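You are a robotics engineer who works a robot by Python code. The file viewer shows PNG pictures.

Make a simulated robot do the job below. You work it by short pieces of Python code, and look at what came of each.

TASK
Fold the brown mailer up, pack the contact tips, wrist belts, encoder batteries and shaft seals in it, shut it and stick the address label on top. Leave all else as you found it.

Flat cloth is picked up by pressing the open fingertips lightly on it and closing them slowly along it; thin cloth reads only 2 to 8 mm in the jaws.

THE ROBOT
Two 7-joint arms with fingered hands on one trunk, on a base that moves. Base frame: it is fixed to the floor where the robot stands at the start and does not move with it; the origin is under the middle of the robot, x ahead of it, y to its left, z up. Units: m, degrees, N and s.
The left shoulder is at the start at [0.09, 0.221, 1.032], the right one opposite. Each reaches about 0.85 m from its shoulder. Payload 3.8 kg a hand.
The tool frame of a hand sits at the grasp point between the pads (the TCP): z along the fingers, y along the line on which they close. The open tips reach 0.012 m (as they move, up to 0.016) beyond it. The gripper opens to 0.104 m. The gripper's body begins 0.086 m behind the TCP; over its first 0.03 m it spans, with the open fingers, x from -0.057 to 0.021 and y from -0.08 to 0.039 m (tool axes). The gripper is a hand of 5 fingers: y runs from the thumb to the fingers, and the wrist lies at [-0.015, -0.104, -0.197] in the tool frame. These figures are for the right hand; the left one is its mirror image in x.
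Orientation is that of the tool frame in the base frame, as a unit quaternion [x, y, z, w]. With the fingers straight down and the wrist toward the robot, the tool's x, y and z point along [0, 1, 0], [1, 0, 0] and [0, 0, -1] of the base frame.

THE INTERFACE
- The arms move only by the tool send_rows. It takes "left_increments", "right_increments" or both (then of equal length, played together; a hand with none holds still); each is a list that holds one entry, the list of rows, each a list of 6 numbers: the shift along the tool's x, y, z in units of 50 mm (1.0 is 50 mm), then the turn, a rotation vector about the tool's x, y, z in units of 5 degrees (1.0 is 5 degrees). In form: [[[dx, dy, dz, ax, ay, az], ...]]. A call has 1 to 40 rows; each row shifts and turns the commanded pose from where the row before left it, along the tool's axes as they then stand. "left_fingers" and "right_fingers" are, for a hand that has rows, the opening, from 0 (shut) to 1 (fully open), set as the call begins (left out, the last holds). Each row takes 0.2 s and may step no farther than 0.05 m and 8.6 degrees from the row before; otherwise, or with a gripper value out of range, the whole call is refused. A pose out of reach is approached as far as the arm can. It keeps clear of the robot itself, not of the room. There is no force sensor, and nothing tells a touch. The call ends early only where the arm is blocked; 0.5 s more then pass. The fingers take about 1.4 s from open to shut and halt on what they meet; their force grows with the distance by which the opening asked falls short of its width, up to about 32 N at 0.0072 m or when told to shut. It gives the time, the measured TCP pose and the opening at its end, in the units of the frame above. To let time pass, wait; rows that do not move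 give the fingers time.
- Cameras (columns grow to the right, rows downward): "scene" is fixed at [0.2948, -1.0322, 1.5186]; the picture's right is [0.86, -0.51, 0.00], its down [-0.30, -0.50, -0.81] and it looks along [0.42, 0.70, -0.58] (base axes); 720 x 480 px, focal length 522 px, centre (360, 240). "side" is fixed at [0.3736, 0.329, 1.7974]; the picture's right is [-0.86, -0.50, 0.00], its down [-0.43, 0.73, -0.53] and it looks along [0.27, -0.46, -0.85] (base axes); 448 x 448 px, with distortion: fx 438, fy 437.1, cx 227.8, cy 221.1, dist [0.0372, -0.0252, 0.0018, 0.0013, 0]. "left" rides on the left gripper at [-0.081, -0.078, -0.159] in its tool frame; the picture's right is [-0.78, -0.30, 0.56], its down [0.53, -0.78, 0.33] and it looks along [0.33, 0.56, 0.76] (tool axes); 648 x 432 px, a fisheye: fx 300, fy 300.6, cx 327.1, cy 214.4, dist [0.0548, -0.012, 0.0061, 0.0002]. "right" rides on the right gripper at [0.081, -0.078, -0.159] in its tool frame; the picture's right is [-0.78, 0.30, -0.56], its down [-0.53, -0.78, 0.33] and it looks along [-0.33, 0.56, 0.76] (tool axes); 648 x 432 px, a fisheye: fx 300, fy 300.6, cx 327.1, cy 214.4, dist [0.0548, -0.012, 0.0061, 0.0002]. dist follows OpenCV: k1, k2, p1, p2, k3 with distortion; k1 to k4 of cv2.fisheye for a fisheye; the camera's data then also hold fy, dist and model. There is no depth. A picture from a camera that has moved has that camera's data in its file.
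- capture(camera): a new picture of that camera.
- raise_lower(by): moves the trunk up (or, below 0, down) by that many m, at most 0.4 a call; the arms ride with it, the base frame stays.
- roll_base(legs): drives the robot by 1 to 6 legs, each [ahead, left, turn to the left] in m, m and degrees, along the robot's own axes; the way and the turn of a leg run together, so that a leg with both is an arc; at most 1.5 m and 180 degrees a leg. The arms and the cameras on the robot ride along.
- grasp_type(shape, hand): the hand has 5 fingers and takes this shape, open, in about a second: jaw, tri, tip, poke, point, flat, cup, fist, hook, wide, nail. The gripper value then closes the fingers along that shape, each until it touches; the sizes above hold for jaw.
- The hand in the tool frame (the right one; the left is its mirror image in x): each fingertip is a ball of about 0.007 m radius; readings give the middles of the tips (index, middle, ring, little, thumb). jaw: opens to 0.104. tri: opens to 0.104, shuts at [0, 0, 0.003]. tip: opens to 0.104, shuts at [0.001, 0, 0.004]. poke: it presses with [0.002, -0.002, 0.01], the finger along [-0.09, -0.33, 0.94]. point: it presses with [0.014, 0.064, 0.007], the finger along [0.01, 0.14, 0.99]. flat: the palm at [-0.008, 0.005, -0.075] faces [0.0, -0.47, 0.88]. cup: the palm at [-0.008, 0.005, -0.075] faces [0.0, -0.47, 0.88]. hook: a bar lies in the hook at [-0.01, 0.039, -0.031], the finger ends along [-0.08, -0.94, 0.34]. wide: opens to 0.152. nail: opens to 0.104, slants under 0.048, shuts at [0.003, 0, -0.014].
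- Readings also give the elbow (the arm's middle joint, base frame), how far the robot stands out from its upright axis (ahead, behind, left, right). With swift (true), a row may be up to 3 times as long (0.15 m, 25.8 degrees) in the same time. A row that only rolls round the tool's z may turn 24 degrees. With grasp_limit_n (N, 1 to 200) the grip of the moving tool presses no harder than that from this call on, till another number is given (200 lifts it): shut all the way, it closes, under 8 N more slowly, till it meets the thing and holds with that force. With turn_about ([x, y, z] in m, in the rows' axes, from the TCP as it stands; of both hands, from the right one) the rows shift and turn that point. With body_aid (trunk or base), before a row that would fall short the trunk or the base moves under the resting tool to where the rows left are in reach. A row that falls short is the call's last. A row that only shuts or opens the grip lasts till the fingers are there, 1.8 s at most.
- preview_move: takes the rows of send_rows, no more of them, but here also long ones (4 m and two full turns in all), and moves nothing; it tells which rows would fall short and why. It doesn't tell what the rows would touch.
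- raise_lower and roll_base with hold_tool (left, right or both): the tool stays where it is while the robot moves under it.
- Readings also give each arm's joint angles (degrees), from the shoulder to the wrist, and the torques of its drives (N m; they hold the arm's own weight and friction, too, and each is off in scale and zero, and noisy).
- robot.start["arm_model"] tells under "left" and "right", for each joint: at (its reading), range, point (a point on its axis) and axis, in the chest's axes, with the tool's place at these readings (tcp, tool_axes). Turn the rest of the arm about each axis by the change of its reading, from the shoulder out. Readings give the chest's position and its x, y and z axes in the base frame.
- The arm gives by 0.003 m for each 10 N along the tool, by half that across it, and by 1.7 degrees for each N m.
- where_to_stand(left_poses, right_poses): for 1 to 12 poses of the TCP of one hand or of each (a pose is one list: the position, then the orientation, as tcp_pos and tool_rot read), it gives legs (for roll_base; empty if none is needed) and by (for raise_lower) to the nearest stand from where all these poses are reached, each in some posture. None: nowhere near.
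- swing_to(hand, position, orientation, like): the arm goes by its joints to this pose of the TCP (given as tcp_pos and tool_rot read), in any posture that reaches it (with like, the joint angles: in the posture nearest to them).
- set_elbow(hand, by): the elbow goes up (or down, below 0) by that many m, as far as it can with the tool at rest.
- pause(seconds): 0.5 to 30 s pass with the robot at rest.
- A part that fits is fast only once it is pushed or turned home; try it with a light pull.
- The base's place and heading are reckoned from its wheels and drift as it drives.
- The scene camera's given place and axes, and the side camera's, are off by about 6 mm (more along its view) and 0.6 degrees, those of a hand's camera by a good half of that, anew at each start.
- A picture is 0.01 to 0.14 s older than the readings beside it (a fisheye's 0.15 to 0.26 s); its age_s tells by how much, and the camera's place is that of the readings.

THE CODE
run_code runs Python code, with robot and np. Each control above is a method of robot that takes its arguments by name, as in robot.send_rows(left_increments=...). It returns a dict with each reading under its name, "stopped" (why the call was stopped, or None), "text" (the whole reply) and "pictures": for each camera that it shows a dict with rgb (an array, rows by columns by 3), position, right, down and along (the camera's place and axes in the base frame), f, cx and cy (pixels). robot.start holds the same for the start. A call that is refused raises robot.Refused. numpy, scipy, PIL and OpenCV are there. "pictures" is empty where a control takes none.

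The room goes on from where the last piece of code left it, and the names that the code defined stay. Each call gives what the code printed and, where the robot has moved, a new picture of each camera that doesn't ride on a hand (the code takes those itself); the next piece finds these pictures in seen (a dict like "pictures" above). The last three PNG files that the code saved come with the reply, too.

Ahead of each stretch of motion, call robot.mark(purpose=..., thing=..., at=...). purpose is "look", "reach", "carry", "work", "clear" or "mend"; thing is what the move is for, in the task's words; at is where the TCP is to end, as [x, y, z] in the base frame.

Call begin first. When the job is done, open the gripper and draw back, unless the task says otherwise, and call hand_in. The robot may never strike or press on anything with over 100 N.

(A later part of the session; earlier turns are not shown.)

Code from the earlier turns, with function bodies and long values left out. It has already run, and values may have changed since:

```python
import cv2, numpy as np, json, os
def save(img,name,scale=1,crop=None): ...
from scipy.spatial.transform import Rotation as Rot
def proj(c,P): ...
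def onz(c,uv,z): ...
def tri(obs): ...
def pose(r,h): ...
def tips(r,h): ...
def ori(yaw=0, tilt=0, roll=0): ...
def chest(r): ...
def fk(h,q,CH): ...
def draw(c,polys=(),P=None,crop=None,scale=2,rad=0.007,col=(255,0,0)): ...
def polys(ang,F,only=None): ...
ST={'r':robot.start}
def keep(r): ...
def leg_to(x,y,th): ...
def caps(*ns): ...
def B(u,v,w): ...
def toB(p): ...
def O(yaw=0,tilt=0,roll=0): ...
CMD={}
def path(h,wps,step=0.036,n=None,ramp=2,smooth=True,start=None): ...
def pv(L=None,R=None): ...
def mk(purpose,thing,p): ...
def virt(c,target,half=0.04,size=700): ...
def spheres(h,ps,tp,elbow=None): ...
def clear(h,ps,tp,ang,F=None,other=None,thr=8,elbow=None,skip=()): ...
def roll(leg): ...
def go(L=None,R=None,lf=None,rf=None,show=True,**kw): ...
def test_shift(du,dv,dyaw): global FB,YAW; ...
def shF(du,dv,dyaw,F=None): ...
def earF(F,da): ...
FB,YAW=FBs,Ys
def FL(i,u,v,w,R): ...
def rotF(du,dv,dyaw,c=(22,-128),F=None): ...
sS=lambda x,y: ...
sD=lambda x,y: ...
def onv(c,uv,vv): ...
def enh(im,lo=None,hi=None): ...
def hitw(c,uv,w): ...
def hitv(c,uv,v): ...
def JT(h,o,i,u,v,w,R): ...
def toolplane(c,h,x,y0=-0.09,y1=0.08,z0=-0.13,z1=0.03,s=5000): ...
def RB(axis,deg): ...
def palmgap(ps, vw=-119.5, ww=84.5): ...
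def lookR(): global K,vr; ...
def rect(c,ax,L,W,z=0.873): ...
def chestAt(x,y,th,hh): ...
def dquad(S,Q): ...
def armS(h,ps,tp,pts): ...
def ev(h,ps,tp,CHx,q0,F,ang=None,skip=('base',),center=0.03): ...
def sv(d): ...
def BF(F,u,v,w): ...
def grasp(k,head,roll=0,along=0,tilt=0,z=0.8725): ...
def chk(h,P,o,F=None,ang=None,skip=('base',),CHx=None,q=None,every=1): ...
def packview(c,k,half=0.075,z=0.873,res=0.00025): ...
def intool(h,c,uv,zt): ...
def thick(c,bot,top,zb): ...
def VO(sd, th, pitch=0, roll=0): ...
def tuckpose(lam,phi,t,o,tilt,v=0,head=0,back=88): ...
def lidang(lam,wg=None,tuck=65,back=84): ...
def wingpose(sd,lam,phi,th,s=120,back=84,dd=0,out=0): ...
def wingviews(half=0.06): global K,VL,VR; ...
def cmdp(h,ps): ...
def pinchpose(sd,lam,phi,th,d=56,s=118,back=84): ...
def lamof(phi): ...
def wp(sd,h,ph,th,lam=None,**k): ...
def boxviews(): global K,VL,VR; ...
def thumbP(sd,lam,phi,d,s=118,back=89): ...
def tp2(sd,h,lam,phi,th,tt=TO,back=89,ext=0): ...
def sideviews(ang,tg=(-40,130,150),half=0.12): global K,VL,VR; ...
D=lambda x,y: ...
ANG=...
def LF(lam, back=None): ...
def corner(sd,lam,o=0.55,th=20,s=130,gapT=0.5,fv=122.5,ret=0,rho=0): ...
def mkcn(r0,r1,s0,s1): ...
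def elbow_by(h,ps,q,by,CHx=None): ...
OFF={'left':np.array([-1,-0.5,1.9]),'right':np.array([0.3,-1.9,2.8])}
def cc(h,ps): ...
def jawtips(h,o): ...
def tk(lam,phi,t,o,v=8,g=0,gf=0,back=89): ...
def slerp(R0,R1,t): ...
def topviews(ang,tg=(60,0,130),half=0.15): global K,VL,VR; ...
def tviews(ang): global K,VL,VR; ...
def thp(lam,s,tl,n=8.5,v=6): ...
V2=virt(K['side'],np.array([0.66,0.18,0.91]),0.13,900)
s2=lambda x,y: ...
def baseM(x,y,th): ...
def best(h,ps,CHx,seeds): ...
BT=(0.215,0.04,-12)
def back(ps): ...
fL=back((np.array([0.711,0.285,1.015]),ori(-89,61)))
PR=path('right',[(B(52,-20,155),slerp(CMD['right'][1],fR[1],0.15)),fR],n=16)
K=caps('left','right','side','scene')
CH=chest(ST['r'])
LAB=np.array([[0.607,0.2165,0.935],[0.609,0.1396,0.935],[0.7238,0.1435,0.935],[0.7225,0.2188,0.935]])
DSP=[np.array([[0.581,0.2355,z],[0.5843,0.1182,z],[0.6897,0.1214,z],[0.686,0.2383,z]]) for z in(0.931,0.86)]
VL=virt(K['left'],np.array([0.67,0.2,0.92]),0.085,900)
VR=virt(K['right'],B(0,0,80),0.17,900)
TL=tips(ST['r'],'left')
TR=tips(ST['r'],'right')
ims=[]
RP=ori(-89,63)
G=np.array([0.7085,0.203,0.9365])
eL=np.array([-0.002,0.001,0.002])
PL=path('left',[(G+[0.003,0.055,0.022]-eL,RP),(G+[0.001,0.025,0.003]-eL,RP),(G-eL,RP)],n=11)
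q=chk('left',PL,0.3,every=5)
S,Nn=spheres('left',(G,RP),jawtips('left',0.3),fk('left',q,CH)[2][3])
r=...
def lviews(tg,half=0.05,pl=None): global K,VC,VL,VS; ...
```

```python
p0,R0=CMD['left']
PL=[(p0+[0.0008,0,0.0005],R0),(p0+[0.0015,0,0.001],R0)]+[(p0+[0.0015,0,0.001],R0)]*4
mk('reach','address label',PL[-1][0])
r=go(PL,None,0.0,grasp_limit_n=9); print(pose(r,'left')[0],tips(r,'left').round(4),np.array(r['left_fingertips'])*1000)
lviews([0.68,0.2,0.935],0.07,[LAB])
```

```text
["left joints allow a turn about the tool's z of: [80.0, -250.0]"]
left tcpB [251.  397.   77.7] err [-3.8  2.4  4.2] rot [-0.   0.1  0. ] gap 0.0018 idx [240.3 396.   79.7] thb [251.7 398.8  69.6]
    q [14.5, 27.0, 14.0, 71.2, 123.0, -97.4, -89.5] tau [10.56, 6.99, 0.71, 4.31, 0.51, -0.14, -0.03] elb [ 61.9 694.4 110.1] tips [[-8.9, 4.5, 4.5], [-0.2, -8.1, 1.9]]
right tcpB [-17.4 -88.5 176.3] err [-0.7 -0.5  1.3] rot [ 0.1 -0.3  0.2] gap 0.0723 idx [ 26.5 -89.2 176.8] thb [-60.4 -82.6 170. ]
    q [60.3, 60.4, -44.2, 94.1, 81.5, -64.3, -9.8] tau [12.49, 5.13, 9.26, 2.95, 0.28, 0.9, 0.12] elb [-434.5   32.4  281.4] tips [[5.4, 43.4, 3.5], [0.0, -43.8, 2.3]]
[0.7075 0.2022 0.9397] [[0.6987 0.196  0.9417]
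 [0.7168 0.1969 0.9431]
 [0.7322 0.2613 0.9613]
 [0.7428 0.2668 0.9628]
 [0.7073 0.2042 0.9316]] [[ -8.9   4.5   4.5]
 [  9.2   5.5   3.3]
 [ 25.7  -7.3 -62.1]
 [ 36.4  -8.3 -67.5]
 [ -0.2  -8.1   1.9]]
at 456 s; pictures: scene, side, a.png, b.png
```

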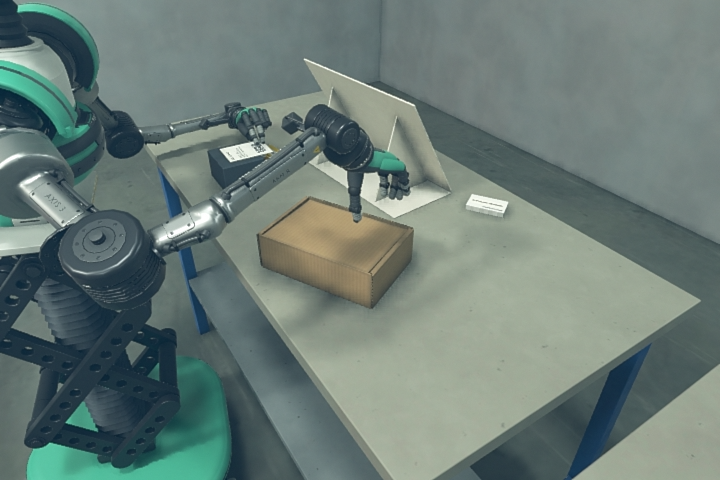

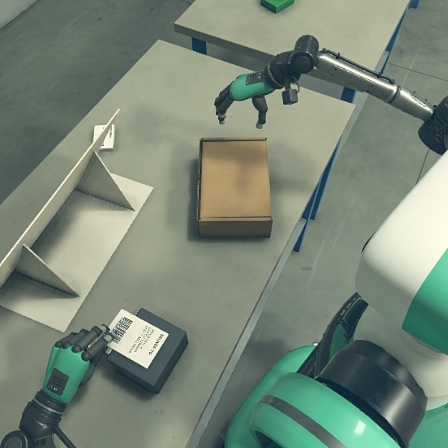

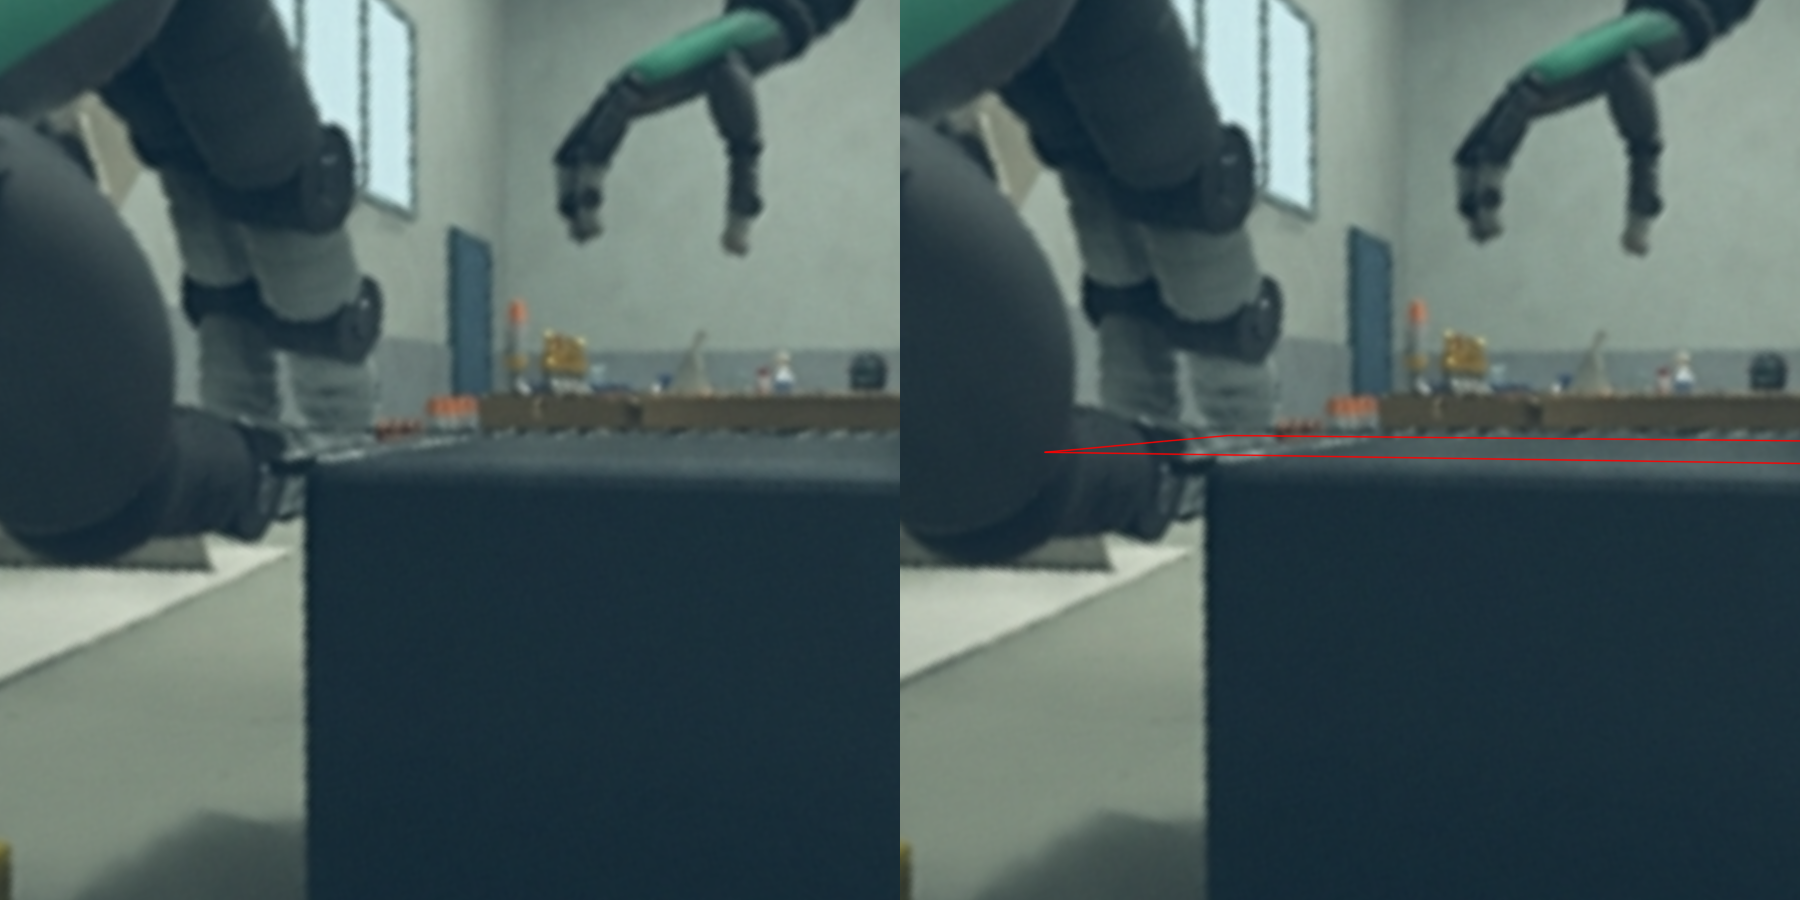

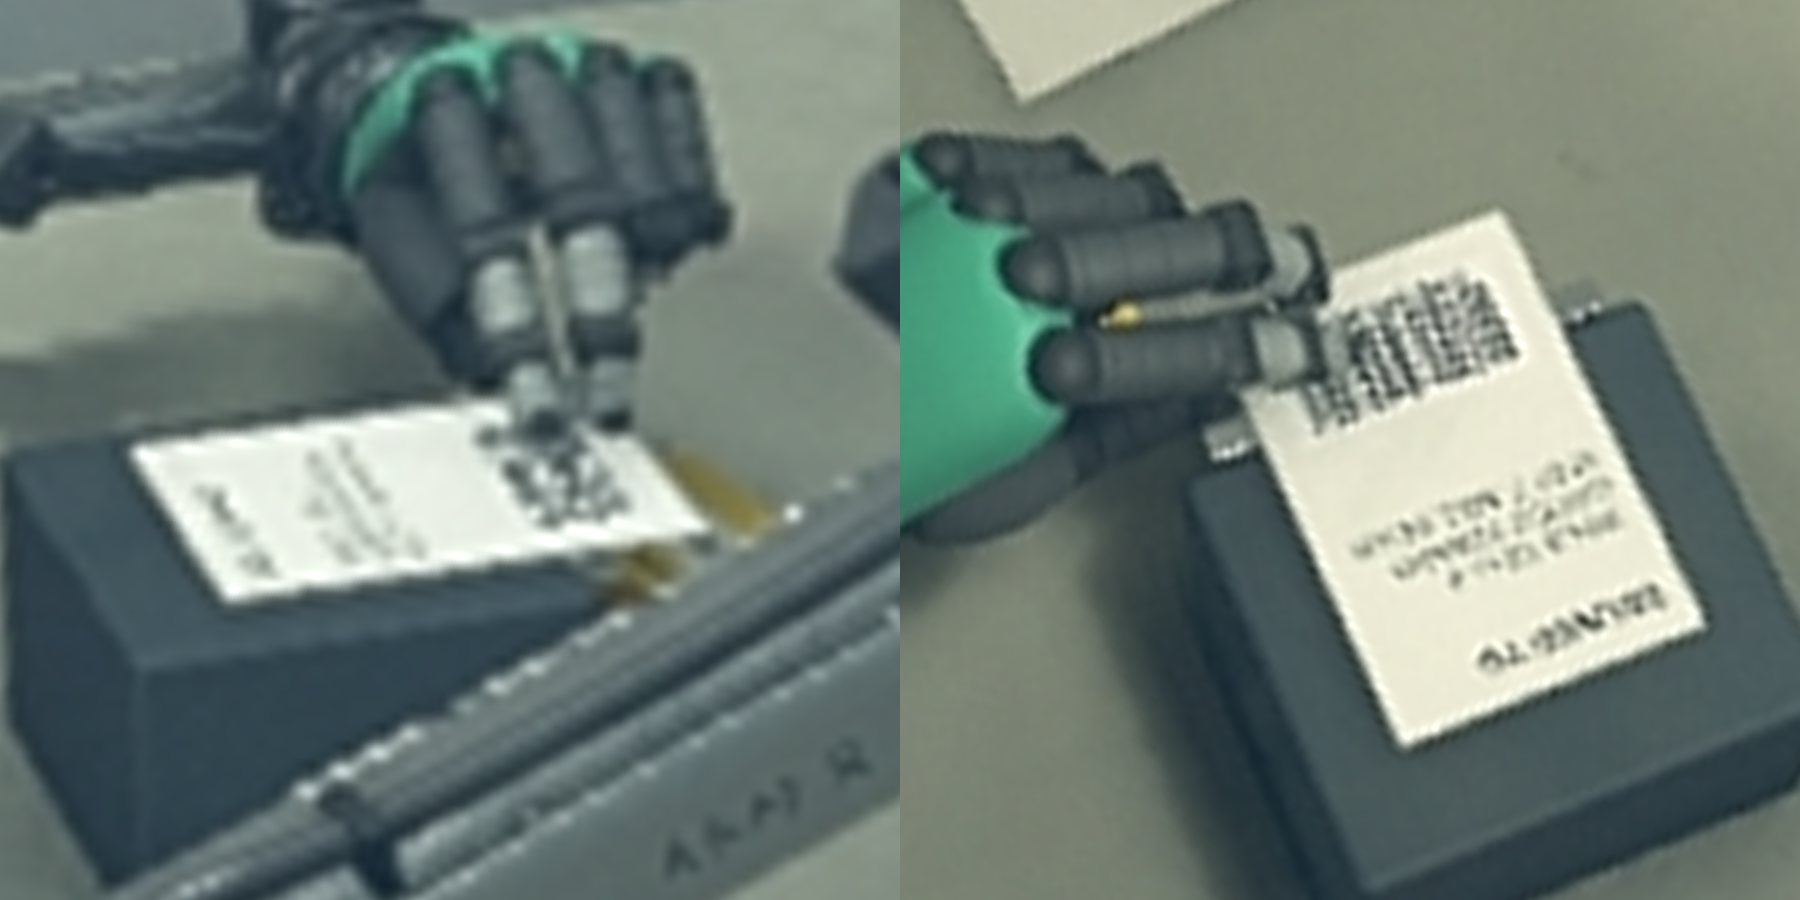

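```python
p0,R0=CMD['left']
PL=path('left',[(p0+[0.003,0,0.02],R0),(p0+[0.005,-0.004,0.065],R0)],n=10)
mk('carry','address label',PL[-1][0])
r=go(PL); print(pose(r,'left')[0],tips(r,'left').round(4),np.array(r['left_fingertips'])*1000)
lviews([0.67,0.19,0.98],0.085)
```

```text
["left joints allow a turn about the tool's z of: [90.0, -250.0]"]
left tcpB [255.6 390.2 141.1] err [-1.5  1.6  2.6] rot [ 0.1 -0.  -0.1] gap 0.0005 idx [246.  389.5 142.4] thb [255.9 391.4 134.6]
    q [14.9, 29.1, 15.1, 80.5, 125.3, -93.2, -80.2] tau [9.59, 8.29, 1.86, 5.3, 0.94, 0.16, -0.01] elb [ 69.  698.6 113.9] tips [[-8.1, 3.5, 4.1], [-0.3, -6.3, 1.9]]
right tcpB [-17.3 -88.6 176.3] err [-0.6 -0.6  1.3] rot [ 0.1 -0.3  0.2] gap 0.0723 idx [ 26.5 -89.2 176.8] thb [-60.3 -82.6 170. ]
    q [60.3, 60.4, -44.2, 94.1, 81.5, -64.3, -9.8] tau [12.52, 5.24, 9.25, 2.95, 0.29, 0.92, 0.12] elb [-434.5   32.4  281.4] tips [[5.4, 43.4, 3.5], [0.0, -43.8, 2.3]]
[0.7149 0.1986 1.0031] [[0.7069 0.1932 1.0044]
 [0.7242 0.1933 1.0065]
 [0.738  0.2598 1.0285]
 [0.751  0.2646 1.0301]
 [0.7146 0.1998 0.9966]] [[ -8.1   3.5   4.1]
 [  9.2   5.5   3.3]
 [ 24.1  -5.  -65.7]
 [ 37.1  -5.7 -70.6]
 [ -0.3  -6.3   1.9]]
at 458 s; pictures: scene, side, a.png, b.png
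```

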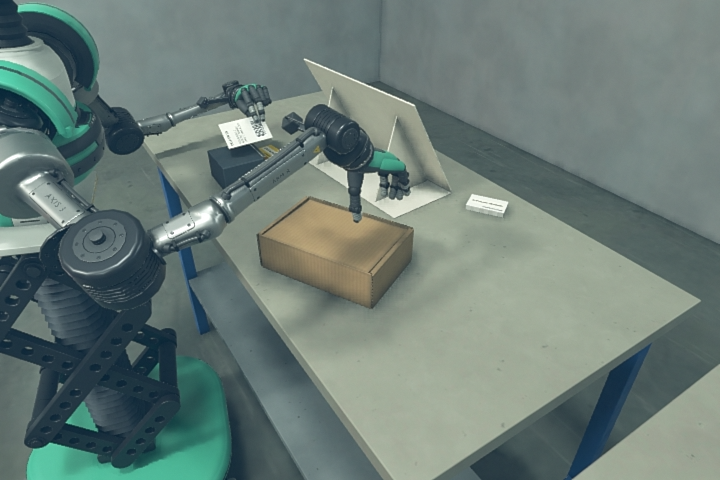

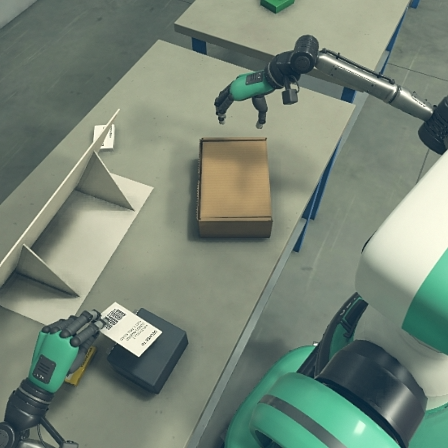

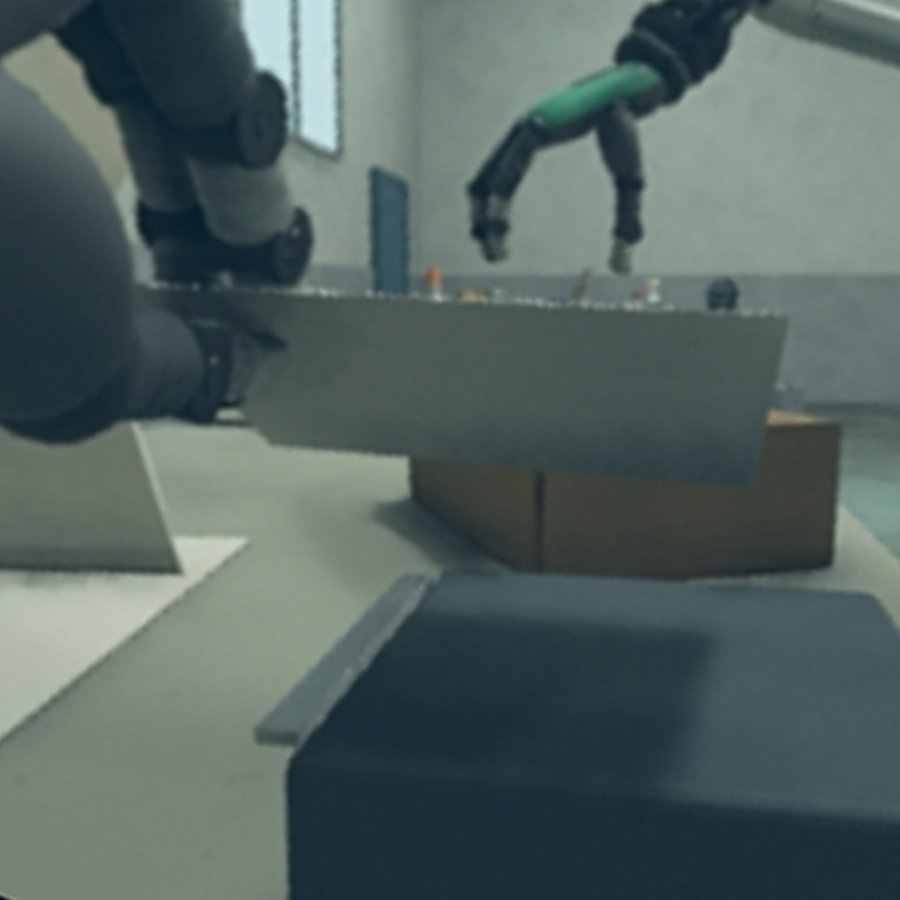

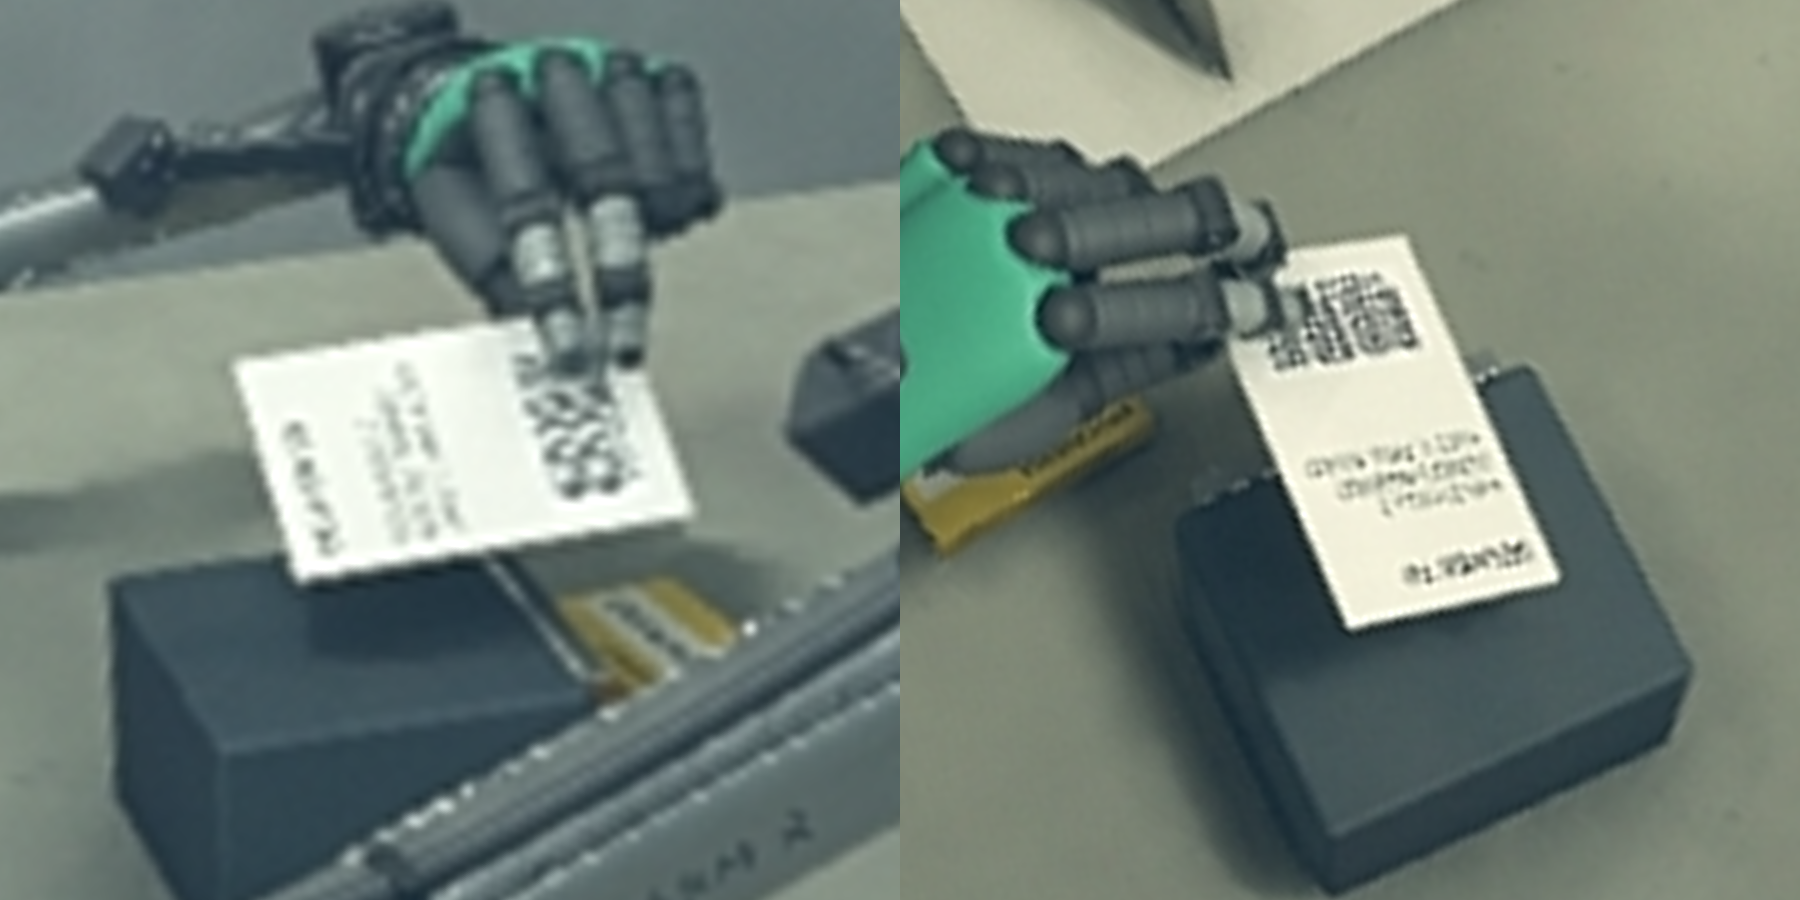

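```python
obs={'nl':[(VC,(232,361)),(VS,s2(1349,633)),(VL,(788,317))],'nr':[(VC,(299,587)),(VS,s2(1562,580)),(VL,(754,486))],'fr':[(VC,(696,516)),(VS,s2(1407,234)),(VL,(271,443))]}
Pc={}
for k,o in obs.items(): Pc[k],e=tri(o); print(k,Pc[k].round(4),e)
pL,RLa=pose(ST['r'],'left')
ex=Pc['fr']-Pc['nr']; ey=Pc['nl']-Pc['nr']; print(np.linalg.norm(ex),np.linalg.norm(ey),np.degrees(np.arccos(ex@ey/np.linalg.norm(ex)/np.linalg.norm(ey))))
print('slopes',np.degrees(np.arcsin(ex[2]/np.linalg.norm(ex))),np.degrees(np.arcsin(ey[2]/np.linalg.norm(ey))),'yaw',np.degrees(np.arctan2(ex[1],ex[0])))
LT=(np.array([Pc['nl'],Pc['nr'],Pc['fr'],Pc['fr']+ey])-pL)@RLa; print((LT*1000).round(1))
print(toB(ST['r']['left_elbow']),ST['r']['left_elbow'])
```

```text
nl [0.6129 0.2155 1.0048] [[-1.3, -2.4], [1.0, -0.6], [-2.0, 4.6]]
nr [0.6131 0.1477 0.9659] [[-2.9, -8.3], [6.1, 2.2], [-8.6, 8.7]]
fr [0.727  0.1442 0.9727] [[-2.7, -3.8], [6.3, 1.7], [-8.0, 3.3]]
0.11410183814065297 0.07812874007950202 89.97362980944695
slopes 3.4106940671552124 29.83262957044987 yaw -1.747663523617909
[[-101.7   -7.   -17.2]
 [-102.6  -10.7   60.8]
 [  11.2   -2.2   62.4]
 [  12.1    1.5  -15.6]]
[ 69.  698.6 113.9] [0.3995, 0.3732, 0.9759]
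at 458 s; pictures: none, as the robot has not moved
```

```python
CH=chest(ST['r'])
lx=LT[2]-LT[1]; lx/=np.linalg.norm(lx); ly=LT[0]-LT[1]; ly-=lx*(lx@ly); ly/=np.linalg.norm(ly); LRt=np.c_[lx,ly,np.cross(lx,ly)]; LO=(LT[1]+LT[2])/2
def labpose(slope,u=-2,v=-38,w=80.5):
    Rw=FB[:3,:3]@Rot.from_euler('y',1,degrees=True).as_matrix()@Rot.from_euler('x',slope,degrees=True).as_matrix()
    R=Rw@LRt.T; return (B(u,v,w)-R@LO,R)
tpL=np.array(ST['r']['left_fingertips'])
def dispclear(S):
    lo=np.array([0.581,0.118,0.86]); hi=np.array([0.699,0.239,0.934]); d=np.linalg.norm(np.maximum(np.maximum(lo-S[:,:3],S[:,:3]-hi),0),axis=1)-S[:,3]; return d.min()*1000
pl=labpose(26); hv=labpose(27,v=-30,w=100); print(toB(pl[0]),np.degrees(np.arcsin(-pl[1][2,2])))
p0,R0=CMD['left']
PL=path('left',[(np.array([0.712,0.09,1.03]),slerp(R0,pl[1],0.3)),(B(50,90,158),slerp(R0,pl[1],0.85)),hv],n=17)
tpR=np.array(ST['r']['right_fingertips'])
def rp(v,w,u=-2,yaw=0,tp=None):
    tp=tpR if tp is None else tp; R=O(yaw,0); R=O(yaw,np.degrees(np.arctan2(tp[0,2]-tp[4,2],tp[0,1]-tp[4,1]))-1); return (B(u,v,w)-R@(tp[0]+tp[4])/2,R)
pin=rp(-30,80+7+4.5,yaw=-3.5); print(toB(pin[0]+tpR@pin[1].T))
for by in(0,0.06):
    q=elbow_by('left',CMD['left'],ST['r']['left_joint angles'],by) if by else ST['r']['left_joint angles']; print('by',by)
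    for i,ps in enumerate(PL+[pl]):
        d=ev('left',ps,tpL,CH,q,FB,center=0); q=d['q']; S,Nn=armS('left',ps,tpL,d['pts'])
        if i%2==1: print(i,toB(ps[0]),sv(d),'disp%d'%dispclear(S))
print(clear('left',pl,tpL,ANG,other=(pin,tpR),thr=14))
PR=path('right',[(B(-8,-55,140),pin[1]),(pin[0]+[0,0,0.022],pin[1])],n=10)
pv(PL+[pl],[CMD['right']]*7+PR+[pin]);
```

```text
[ 43.6  18.  107.1] 23.299627669826634
[[ 41.7 -30.   90.7]
 [ 41.5 -46.   90.7]
 [ 40.5 -62.   93.9]
 [ 40.9 -77.3 106.8]
 [-45.7 -30.   92.3]]
by 0
1 [242.4 364.8 149.2] e0 q[13, 27, 15, 86, 123, -87, -78] mar27(j6) cl116 stand:palm elz0.97 disp64
3 [211.9 317.2 165.9] e0 q[10, 22, 12, 97, 118, -75, -75] mar39(j6) cl124 stand:palm elz0.95 disp64
5 [179.6 269.2 167.8] e0 q[7, 17, 7, 104, 111, -65, -73] mar39(j4) cl140 stand:palm elz0.94 disp43
7 [143.5 220.9 166.8] e0 q[6, 12, 0, 109, 103, -55, -72] mar34(j2) cl125 sL:idxD elz0.93 disp30
9 [106.7 172.8 164.7] e0 q[5, 6, -8, 111, 94, -45, -71] mar29(j2) cl83 sL:thb elz0.93 disp28
11 [ 72.5 125.6 161.5] e0 q[5, 0, -15, 109, 86, -36, -71] mar23(j2) cl64 rL:thb elz0.93 disp30
13 [ 45.6  79.5 155.6] e0 q[6, -6, -21, 104, 79, -28, -73] mar16(j2) cl61 lid:thb elz0.93 disp58
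15 [ 43.3  34.6 132.8] e0 q[9, -12, -22, 93, 84, -23, -83] mar11(j2) cl38 lid:thb elz0.94 disp76
17 [ 43.6  18.  107.1] e0 q[11, -16, -19, 85, 96, -25, -100] mar7(j2) cl11 sL:wl elz0.94 disp82
by 0.06
1 [242.4 364.8 149.2] e0 q[11, 51, -8, 86, 152, -73, -95] mar11(j5) cl116 stand:palm elz1.03 disp64
3 [211.9 317.2 165.9] e0 q[9, 49, -9, 97, 150, -58, -93] mar13(j5) cl124 stand:palm elz1.02 disp64
5 [179.6 269.2 167.8] e0 q[9, 45, -14, 104, 146, -45, -92] mar18(j5) cl140 stand:palm elz1.01 disp43
7 [143.5 220.9 166.8] e0 q[11, 40, -21, 109, 140, -32, -92] mar23(j5) cl125 sL:idxD elz0.99 disp32
9 [106.7 172.8 164.7] e0 q[15, 35, -29, 111, 134, -20, -92] mar29(j5) cl83 sL:thb elz0.98 disp28
11 [ 72.5 125.6 161.5] e0 q[19, 28, -38, 109, 129, -9, -92] mar34(j5) cl64 rL:thb elz0.96 disp30
13 [ 45.6  79.5 155.6] e0 q[22, 19, -43, 104, 126, -2, -95] mar38(j5) cl61 lid:thb elz0.95 disp37
15 [ 43.3  34.6 132.8] e0 q[20, 6, -40, 93, 121, -4, -101] mar29(j2) cl38 lid:thb elz0.94 disp45
17 [ 43.6  18.  107.1] e0 q[16, -5, -31, 85, 119, -15, -110] mar18(j2) cl11 sL:wl elz0.94 disp63
lid:thbB14,thb13 sL:wl12 rL:wl12 HAND:midD-idxD26
every row is in reach
at 458 s; pictures: scene, side
```

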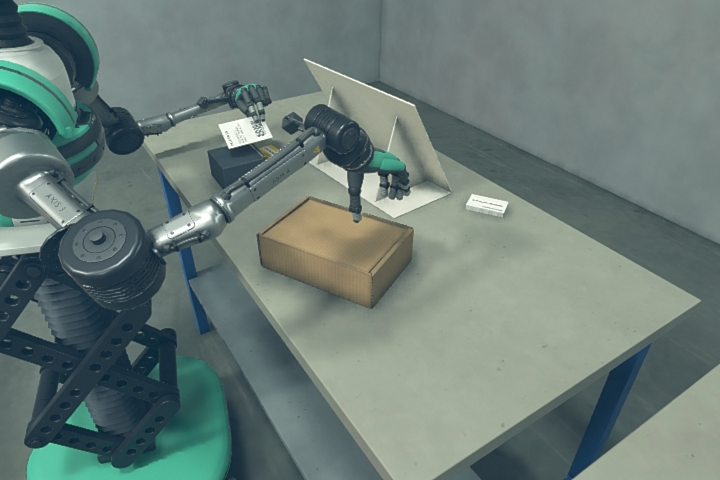

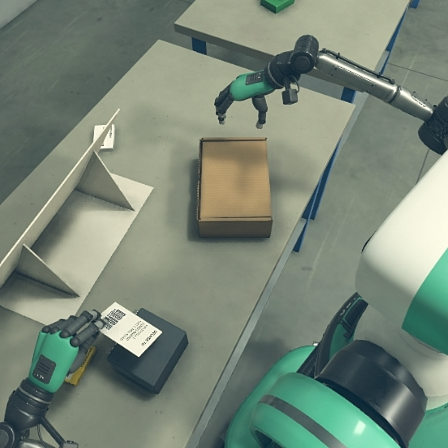

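```python
eL=np.array([-0.001,0,0.002]); hv=labpose(26.5,v=-35,w=92); hv=(hv[0]-eL,hv[1])
PL=path('left',[(np.array([0.712,0.09,1.033]),slerp(R0,pl[1],0.3)),(B(50,95,160),slerp(R0,pl[1],0.85)),hv],n=19)
PR=path('right',[rp(-48,124,yaw=-3.5)],n=8)
r=pv(PL,[CMD['right']]*11+PR)
if 'every' in r['text']:
    mk('carry','address label',pl[0])
    r=go(PL,[CMD['right']]*11+PR)
def pviews(pl_=None,half=0.1):
    global K,VL,VR,VS,VC
    K=caps('left','right','side','scene'); tg=B(0,0,88)
    VL=virt(K['left'],tg,half,900); VR=virt(K['right'],tg,half,900); VS=virt(K['side'],tg,0.15,900); VC=virt(K['scene'],tg,0.15,900)
    ex_=polys(ANG,FB,only=('lid',))+(pl_ or [])
    save(np.hstack([draw(VL,ex_,scale=1),draw(VR,ex_,scale=1)]),'a.png'); save(np.hstack([VC['rgb'],VS['rgb']]),'b.png')
def labnow():
    p,R=pose(ST['r'],'left'); return p+LT@R.T
print(toB(labnow())); pviews([labnow()])
```

```text
every row is in reach
["left joints allow a turn about the tool's z of: [320.0, -50.0]", "right joints allow a turn about the tool's z of: [190.0, -100.0]"]
left tcpB [ 41.8  20.6 119.8] err [-2.7  0.3  2.7] rot [ 0.1  0.3 -0.3] gap 0.0002 idx [ 34.3  14.5 122.3] thb [ 40.7  22.3 113.3]
    q [15.2, -4.9, -30.2, 88.3, 104.0, -13.7, -94.9] tau [10.76, -4.49, -2.03, 6.79, -0.07, -0.14, 0.07] elb [-51.2 555.4  73.2] tips [[-7.9, 4.0, 4.5], [-0.5, -6.7, 1.1]]
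right tcpB [ -0.7 -50.5 128.2] err [1.3 0.2 1.3] rot [ 0.  -0.3  0.3] gap 0.0723 idx [ 43.  -47.6 124.8] thb [-44.4 -48.1 125.8]
    q [58.9, 56.1, -48.4, 95.1, 77.7, -65.5, -9.4] tau [12.75, 4.4, 9.25, 3.08, 0.34, 0.82, 0.1] elb [-414.3   35.3  265.1] tips [[5.4, 43.4, 3.5], [0.0, -43.8, 2.3]]
[[-60.1  35.2 129.1]
 [-61.3 -34.7  94.1]
 [ 52.8 -35.2  91.5]
 [ 53.9  34.7 126.5]]
at 462 s; pictures: scene, side, a.png, b.png
```

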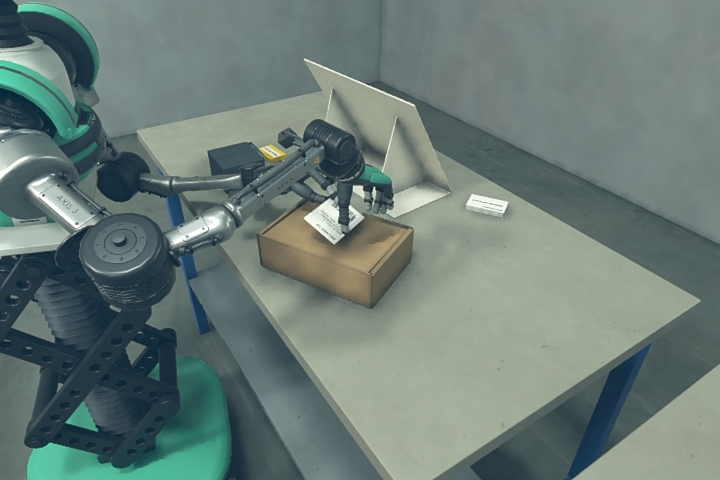

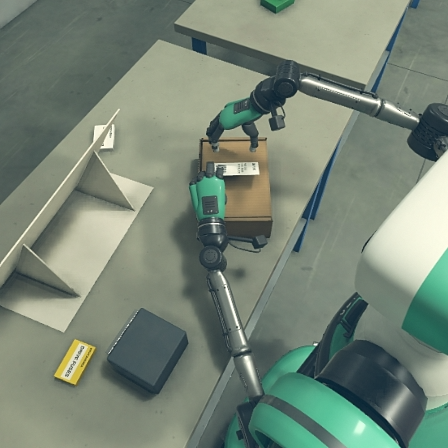

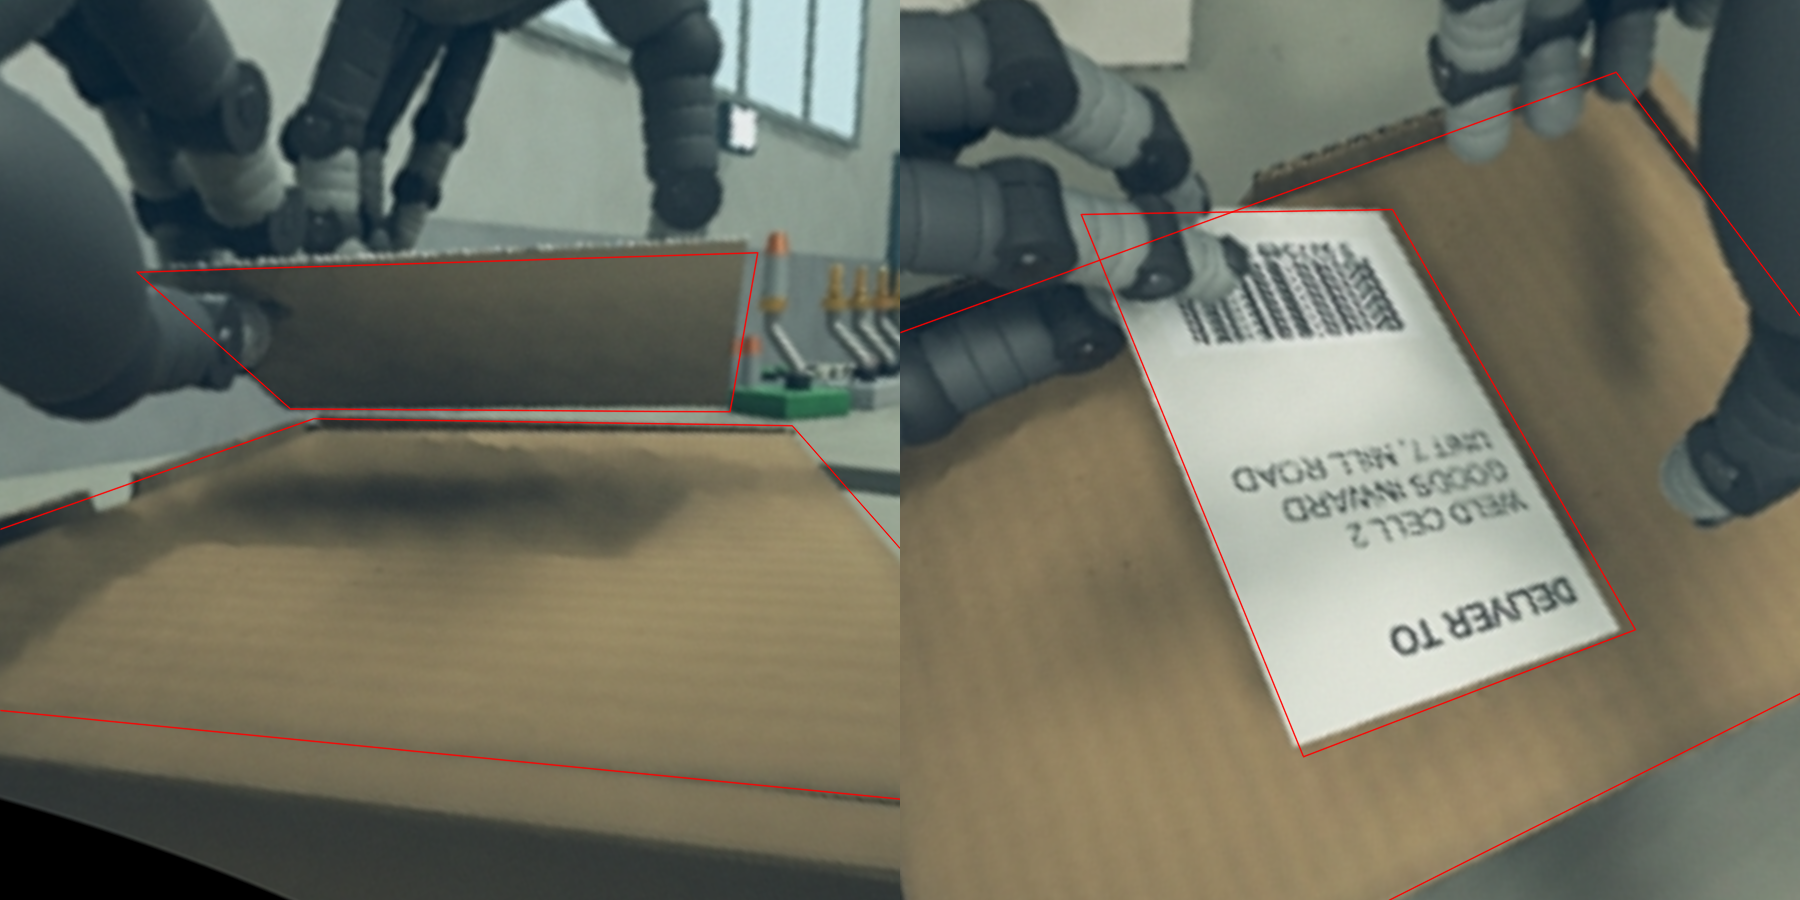

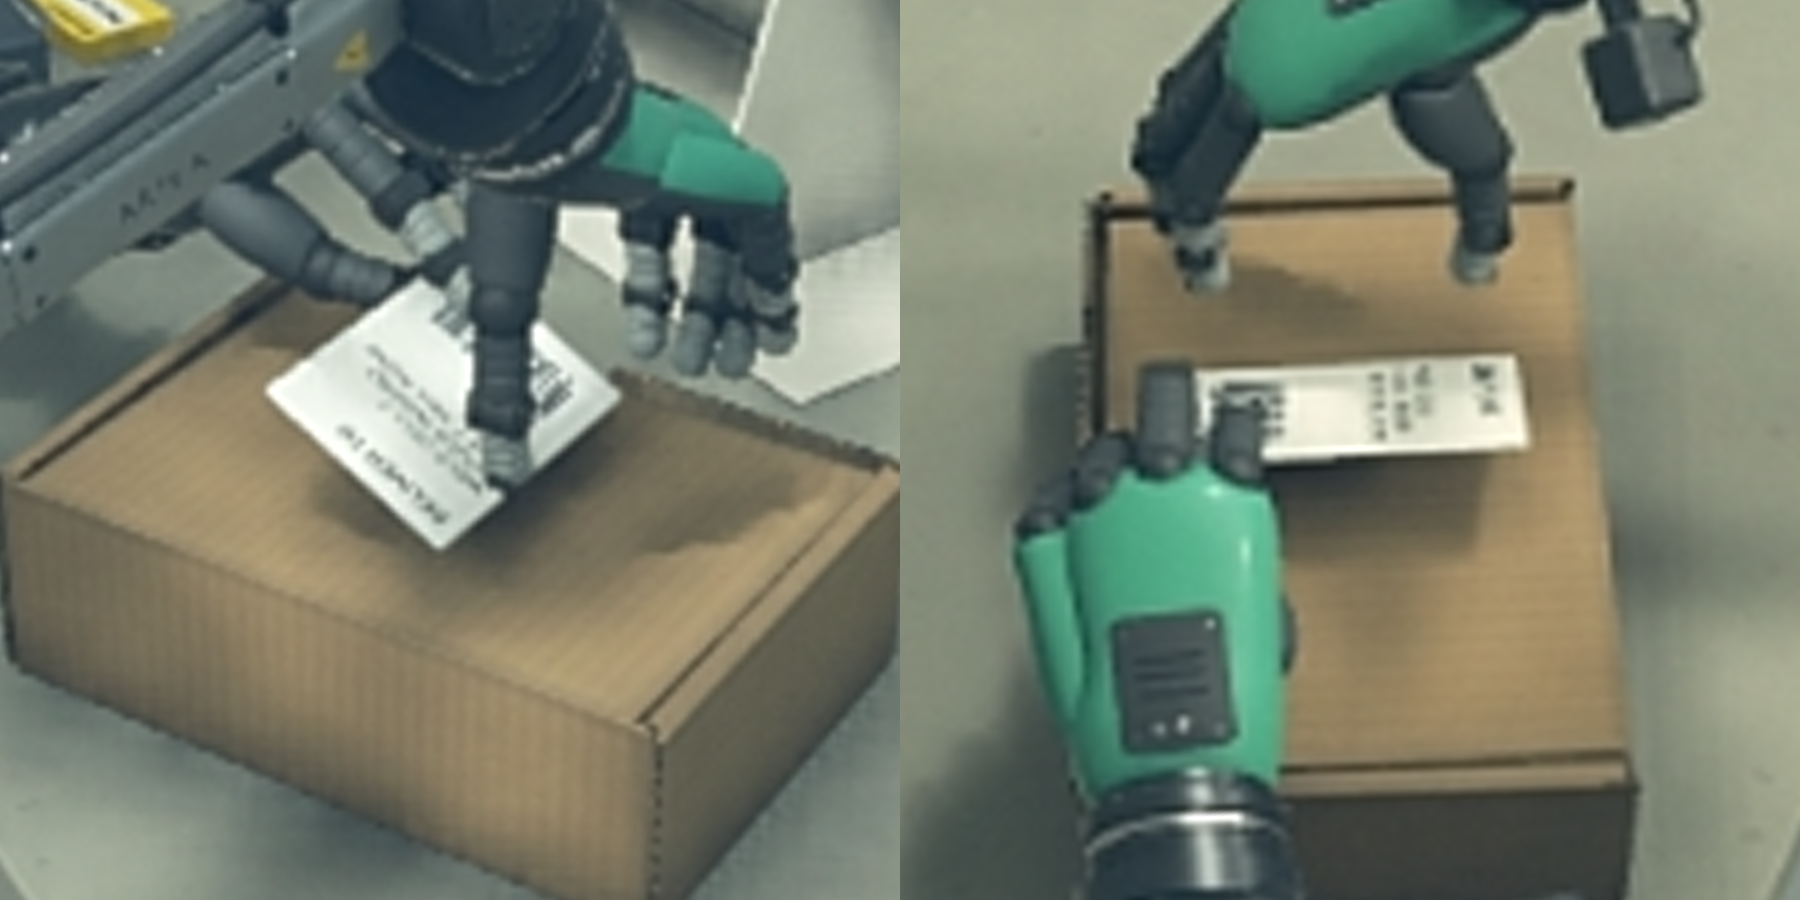

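```python
p0,R0=CMD['left']
PL=path('left',[(p0+FB[:3,:3]@np.array([0.001,-0.002,-0.0155]),R0)],n=5)
OFF['right']=np.array([1.3,0.2,1.8])
PR=path('right',[cc('right',rp(-30,105,yaw=-3.5)),cc('right',rp(-28,89.5,yaw=-3.5))],n=8)
r=pv(PL,PR)
if 'every' in r['text']:
    mk('carry','address label',PL[-1][0])
    r=go(PL,PR); pviews([labnow()])
```

```text
every row is in reach
["left joints allow a turn about the tool's z of: [320.0, -20.0]", "right joints allow a turn about the tool's z of: [180.0, -150.0]"]
left tcpB [ 41.7  20.4 104.7] err [-3.8  2.2  3.1] rot [ 0.2  0.2 -0. ] gap 0.0002 idx [ 34.2  14.3 107.2] thb [40.6 22.1 98.2]
    q [15.5, -4.6, -30.5, 85.5, 114.7, -14.2, -105.6] tau [10.37, -5.88, -1.1, 6.94, 0.13, -0.6, -0.08] elb [-49.1 556.4  77.7] tips [[-7.9, 4.0, 4.5], [-0.5, -6.7, 1.1]]
right tcpB [ -3.  -31.2  95.8] err [ 0.2 -0.3  5.2] rot [-0.  -0.5  0.3] gap 0.0722 idx [ 40.6 -28.2  92.5] thb [-46.8 -28.7  93.3]
    q [54.6, 57.1, -49.7, 98.8, 74.8, -61.1, -6.7] tau [9.66, 4.74, 7.05, 3.18, 0.16, 0.53, 0.14] elb [-427.6   39.7  254.8] tips [[5.4, 43.4, 3.5], [0.0, -43.8, 2.3]]
at 464 s; pictures: scene, side, a.png, b.png
```

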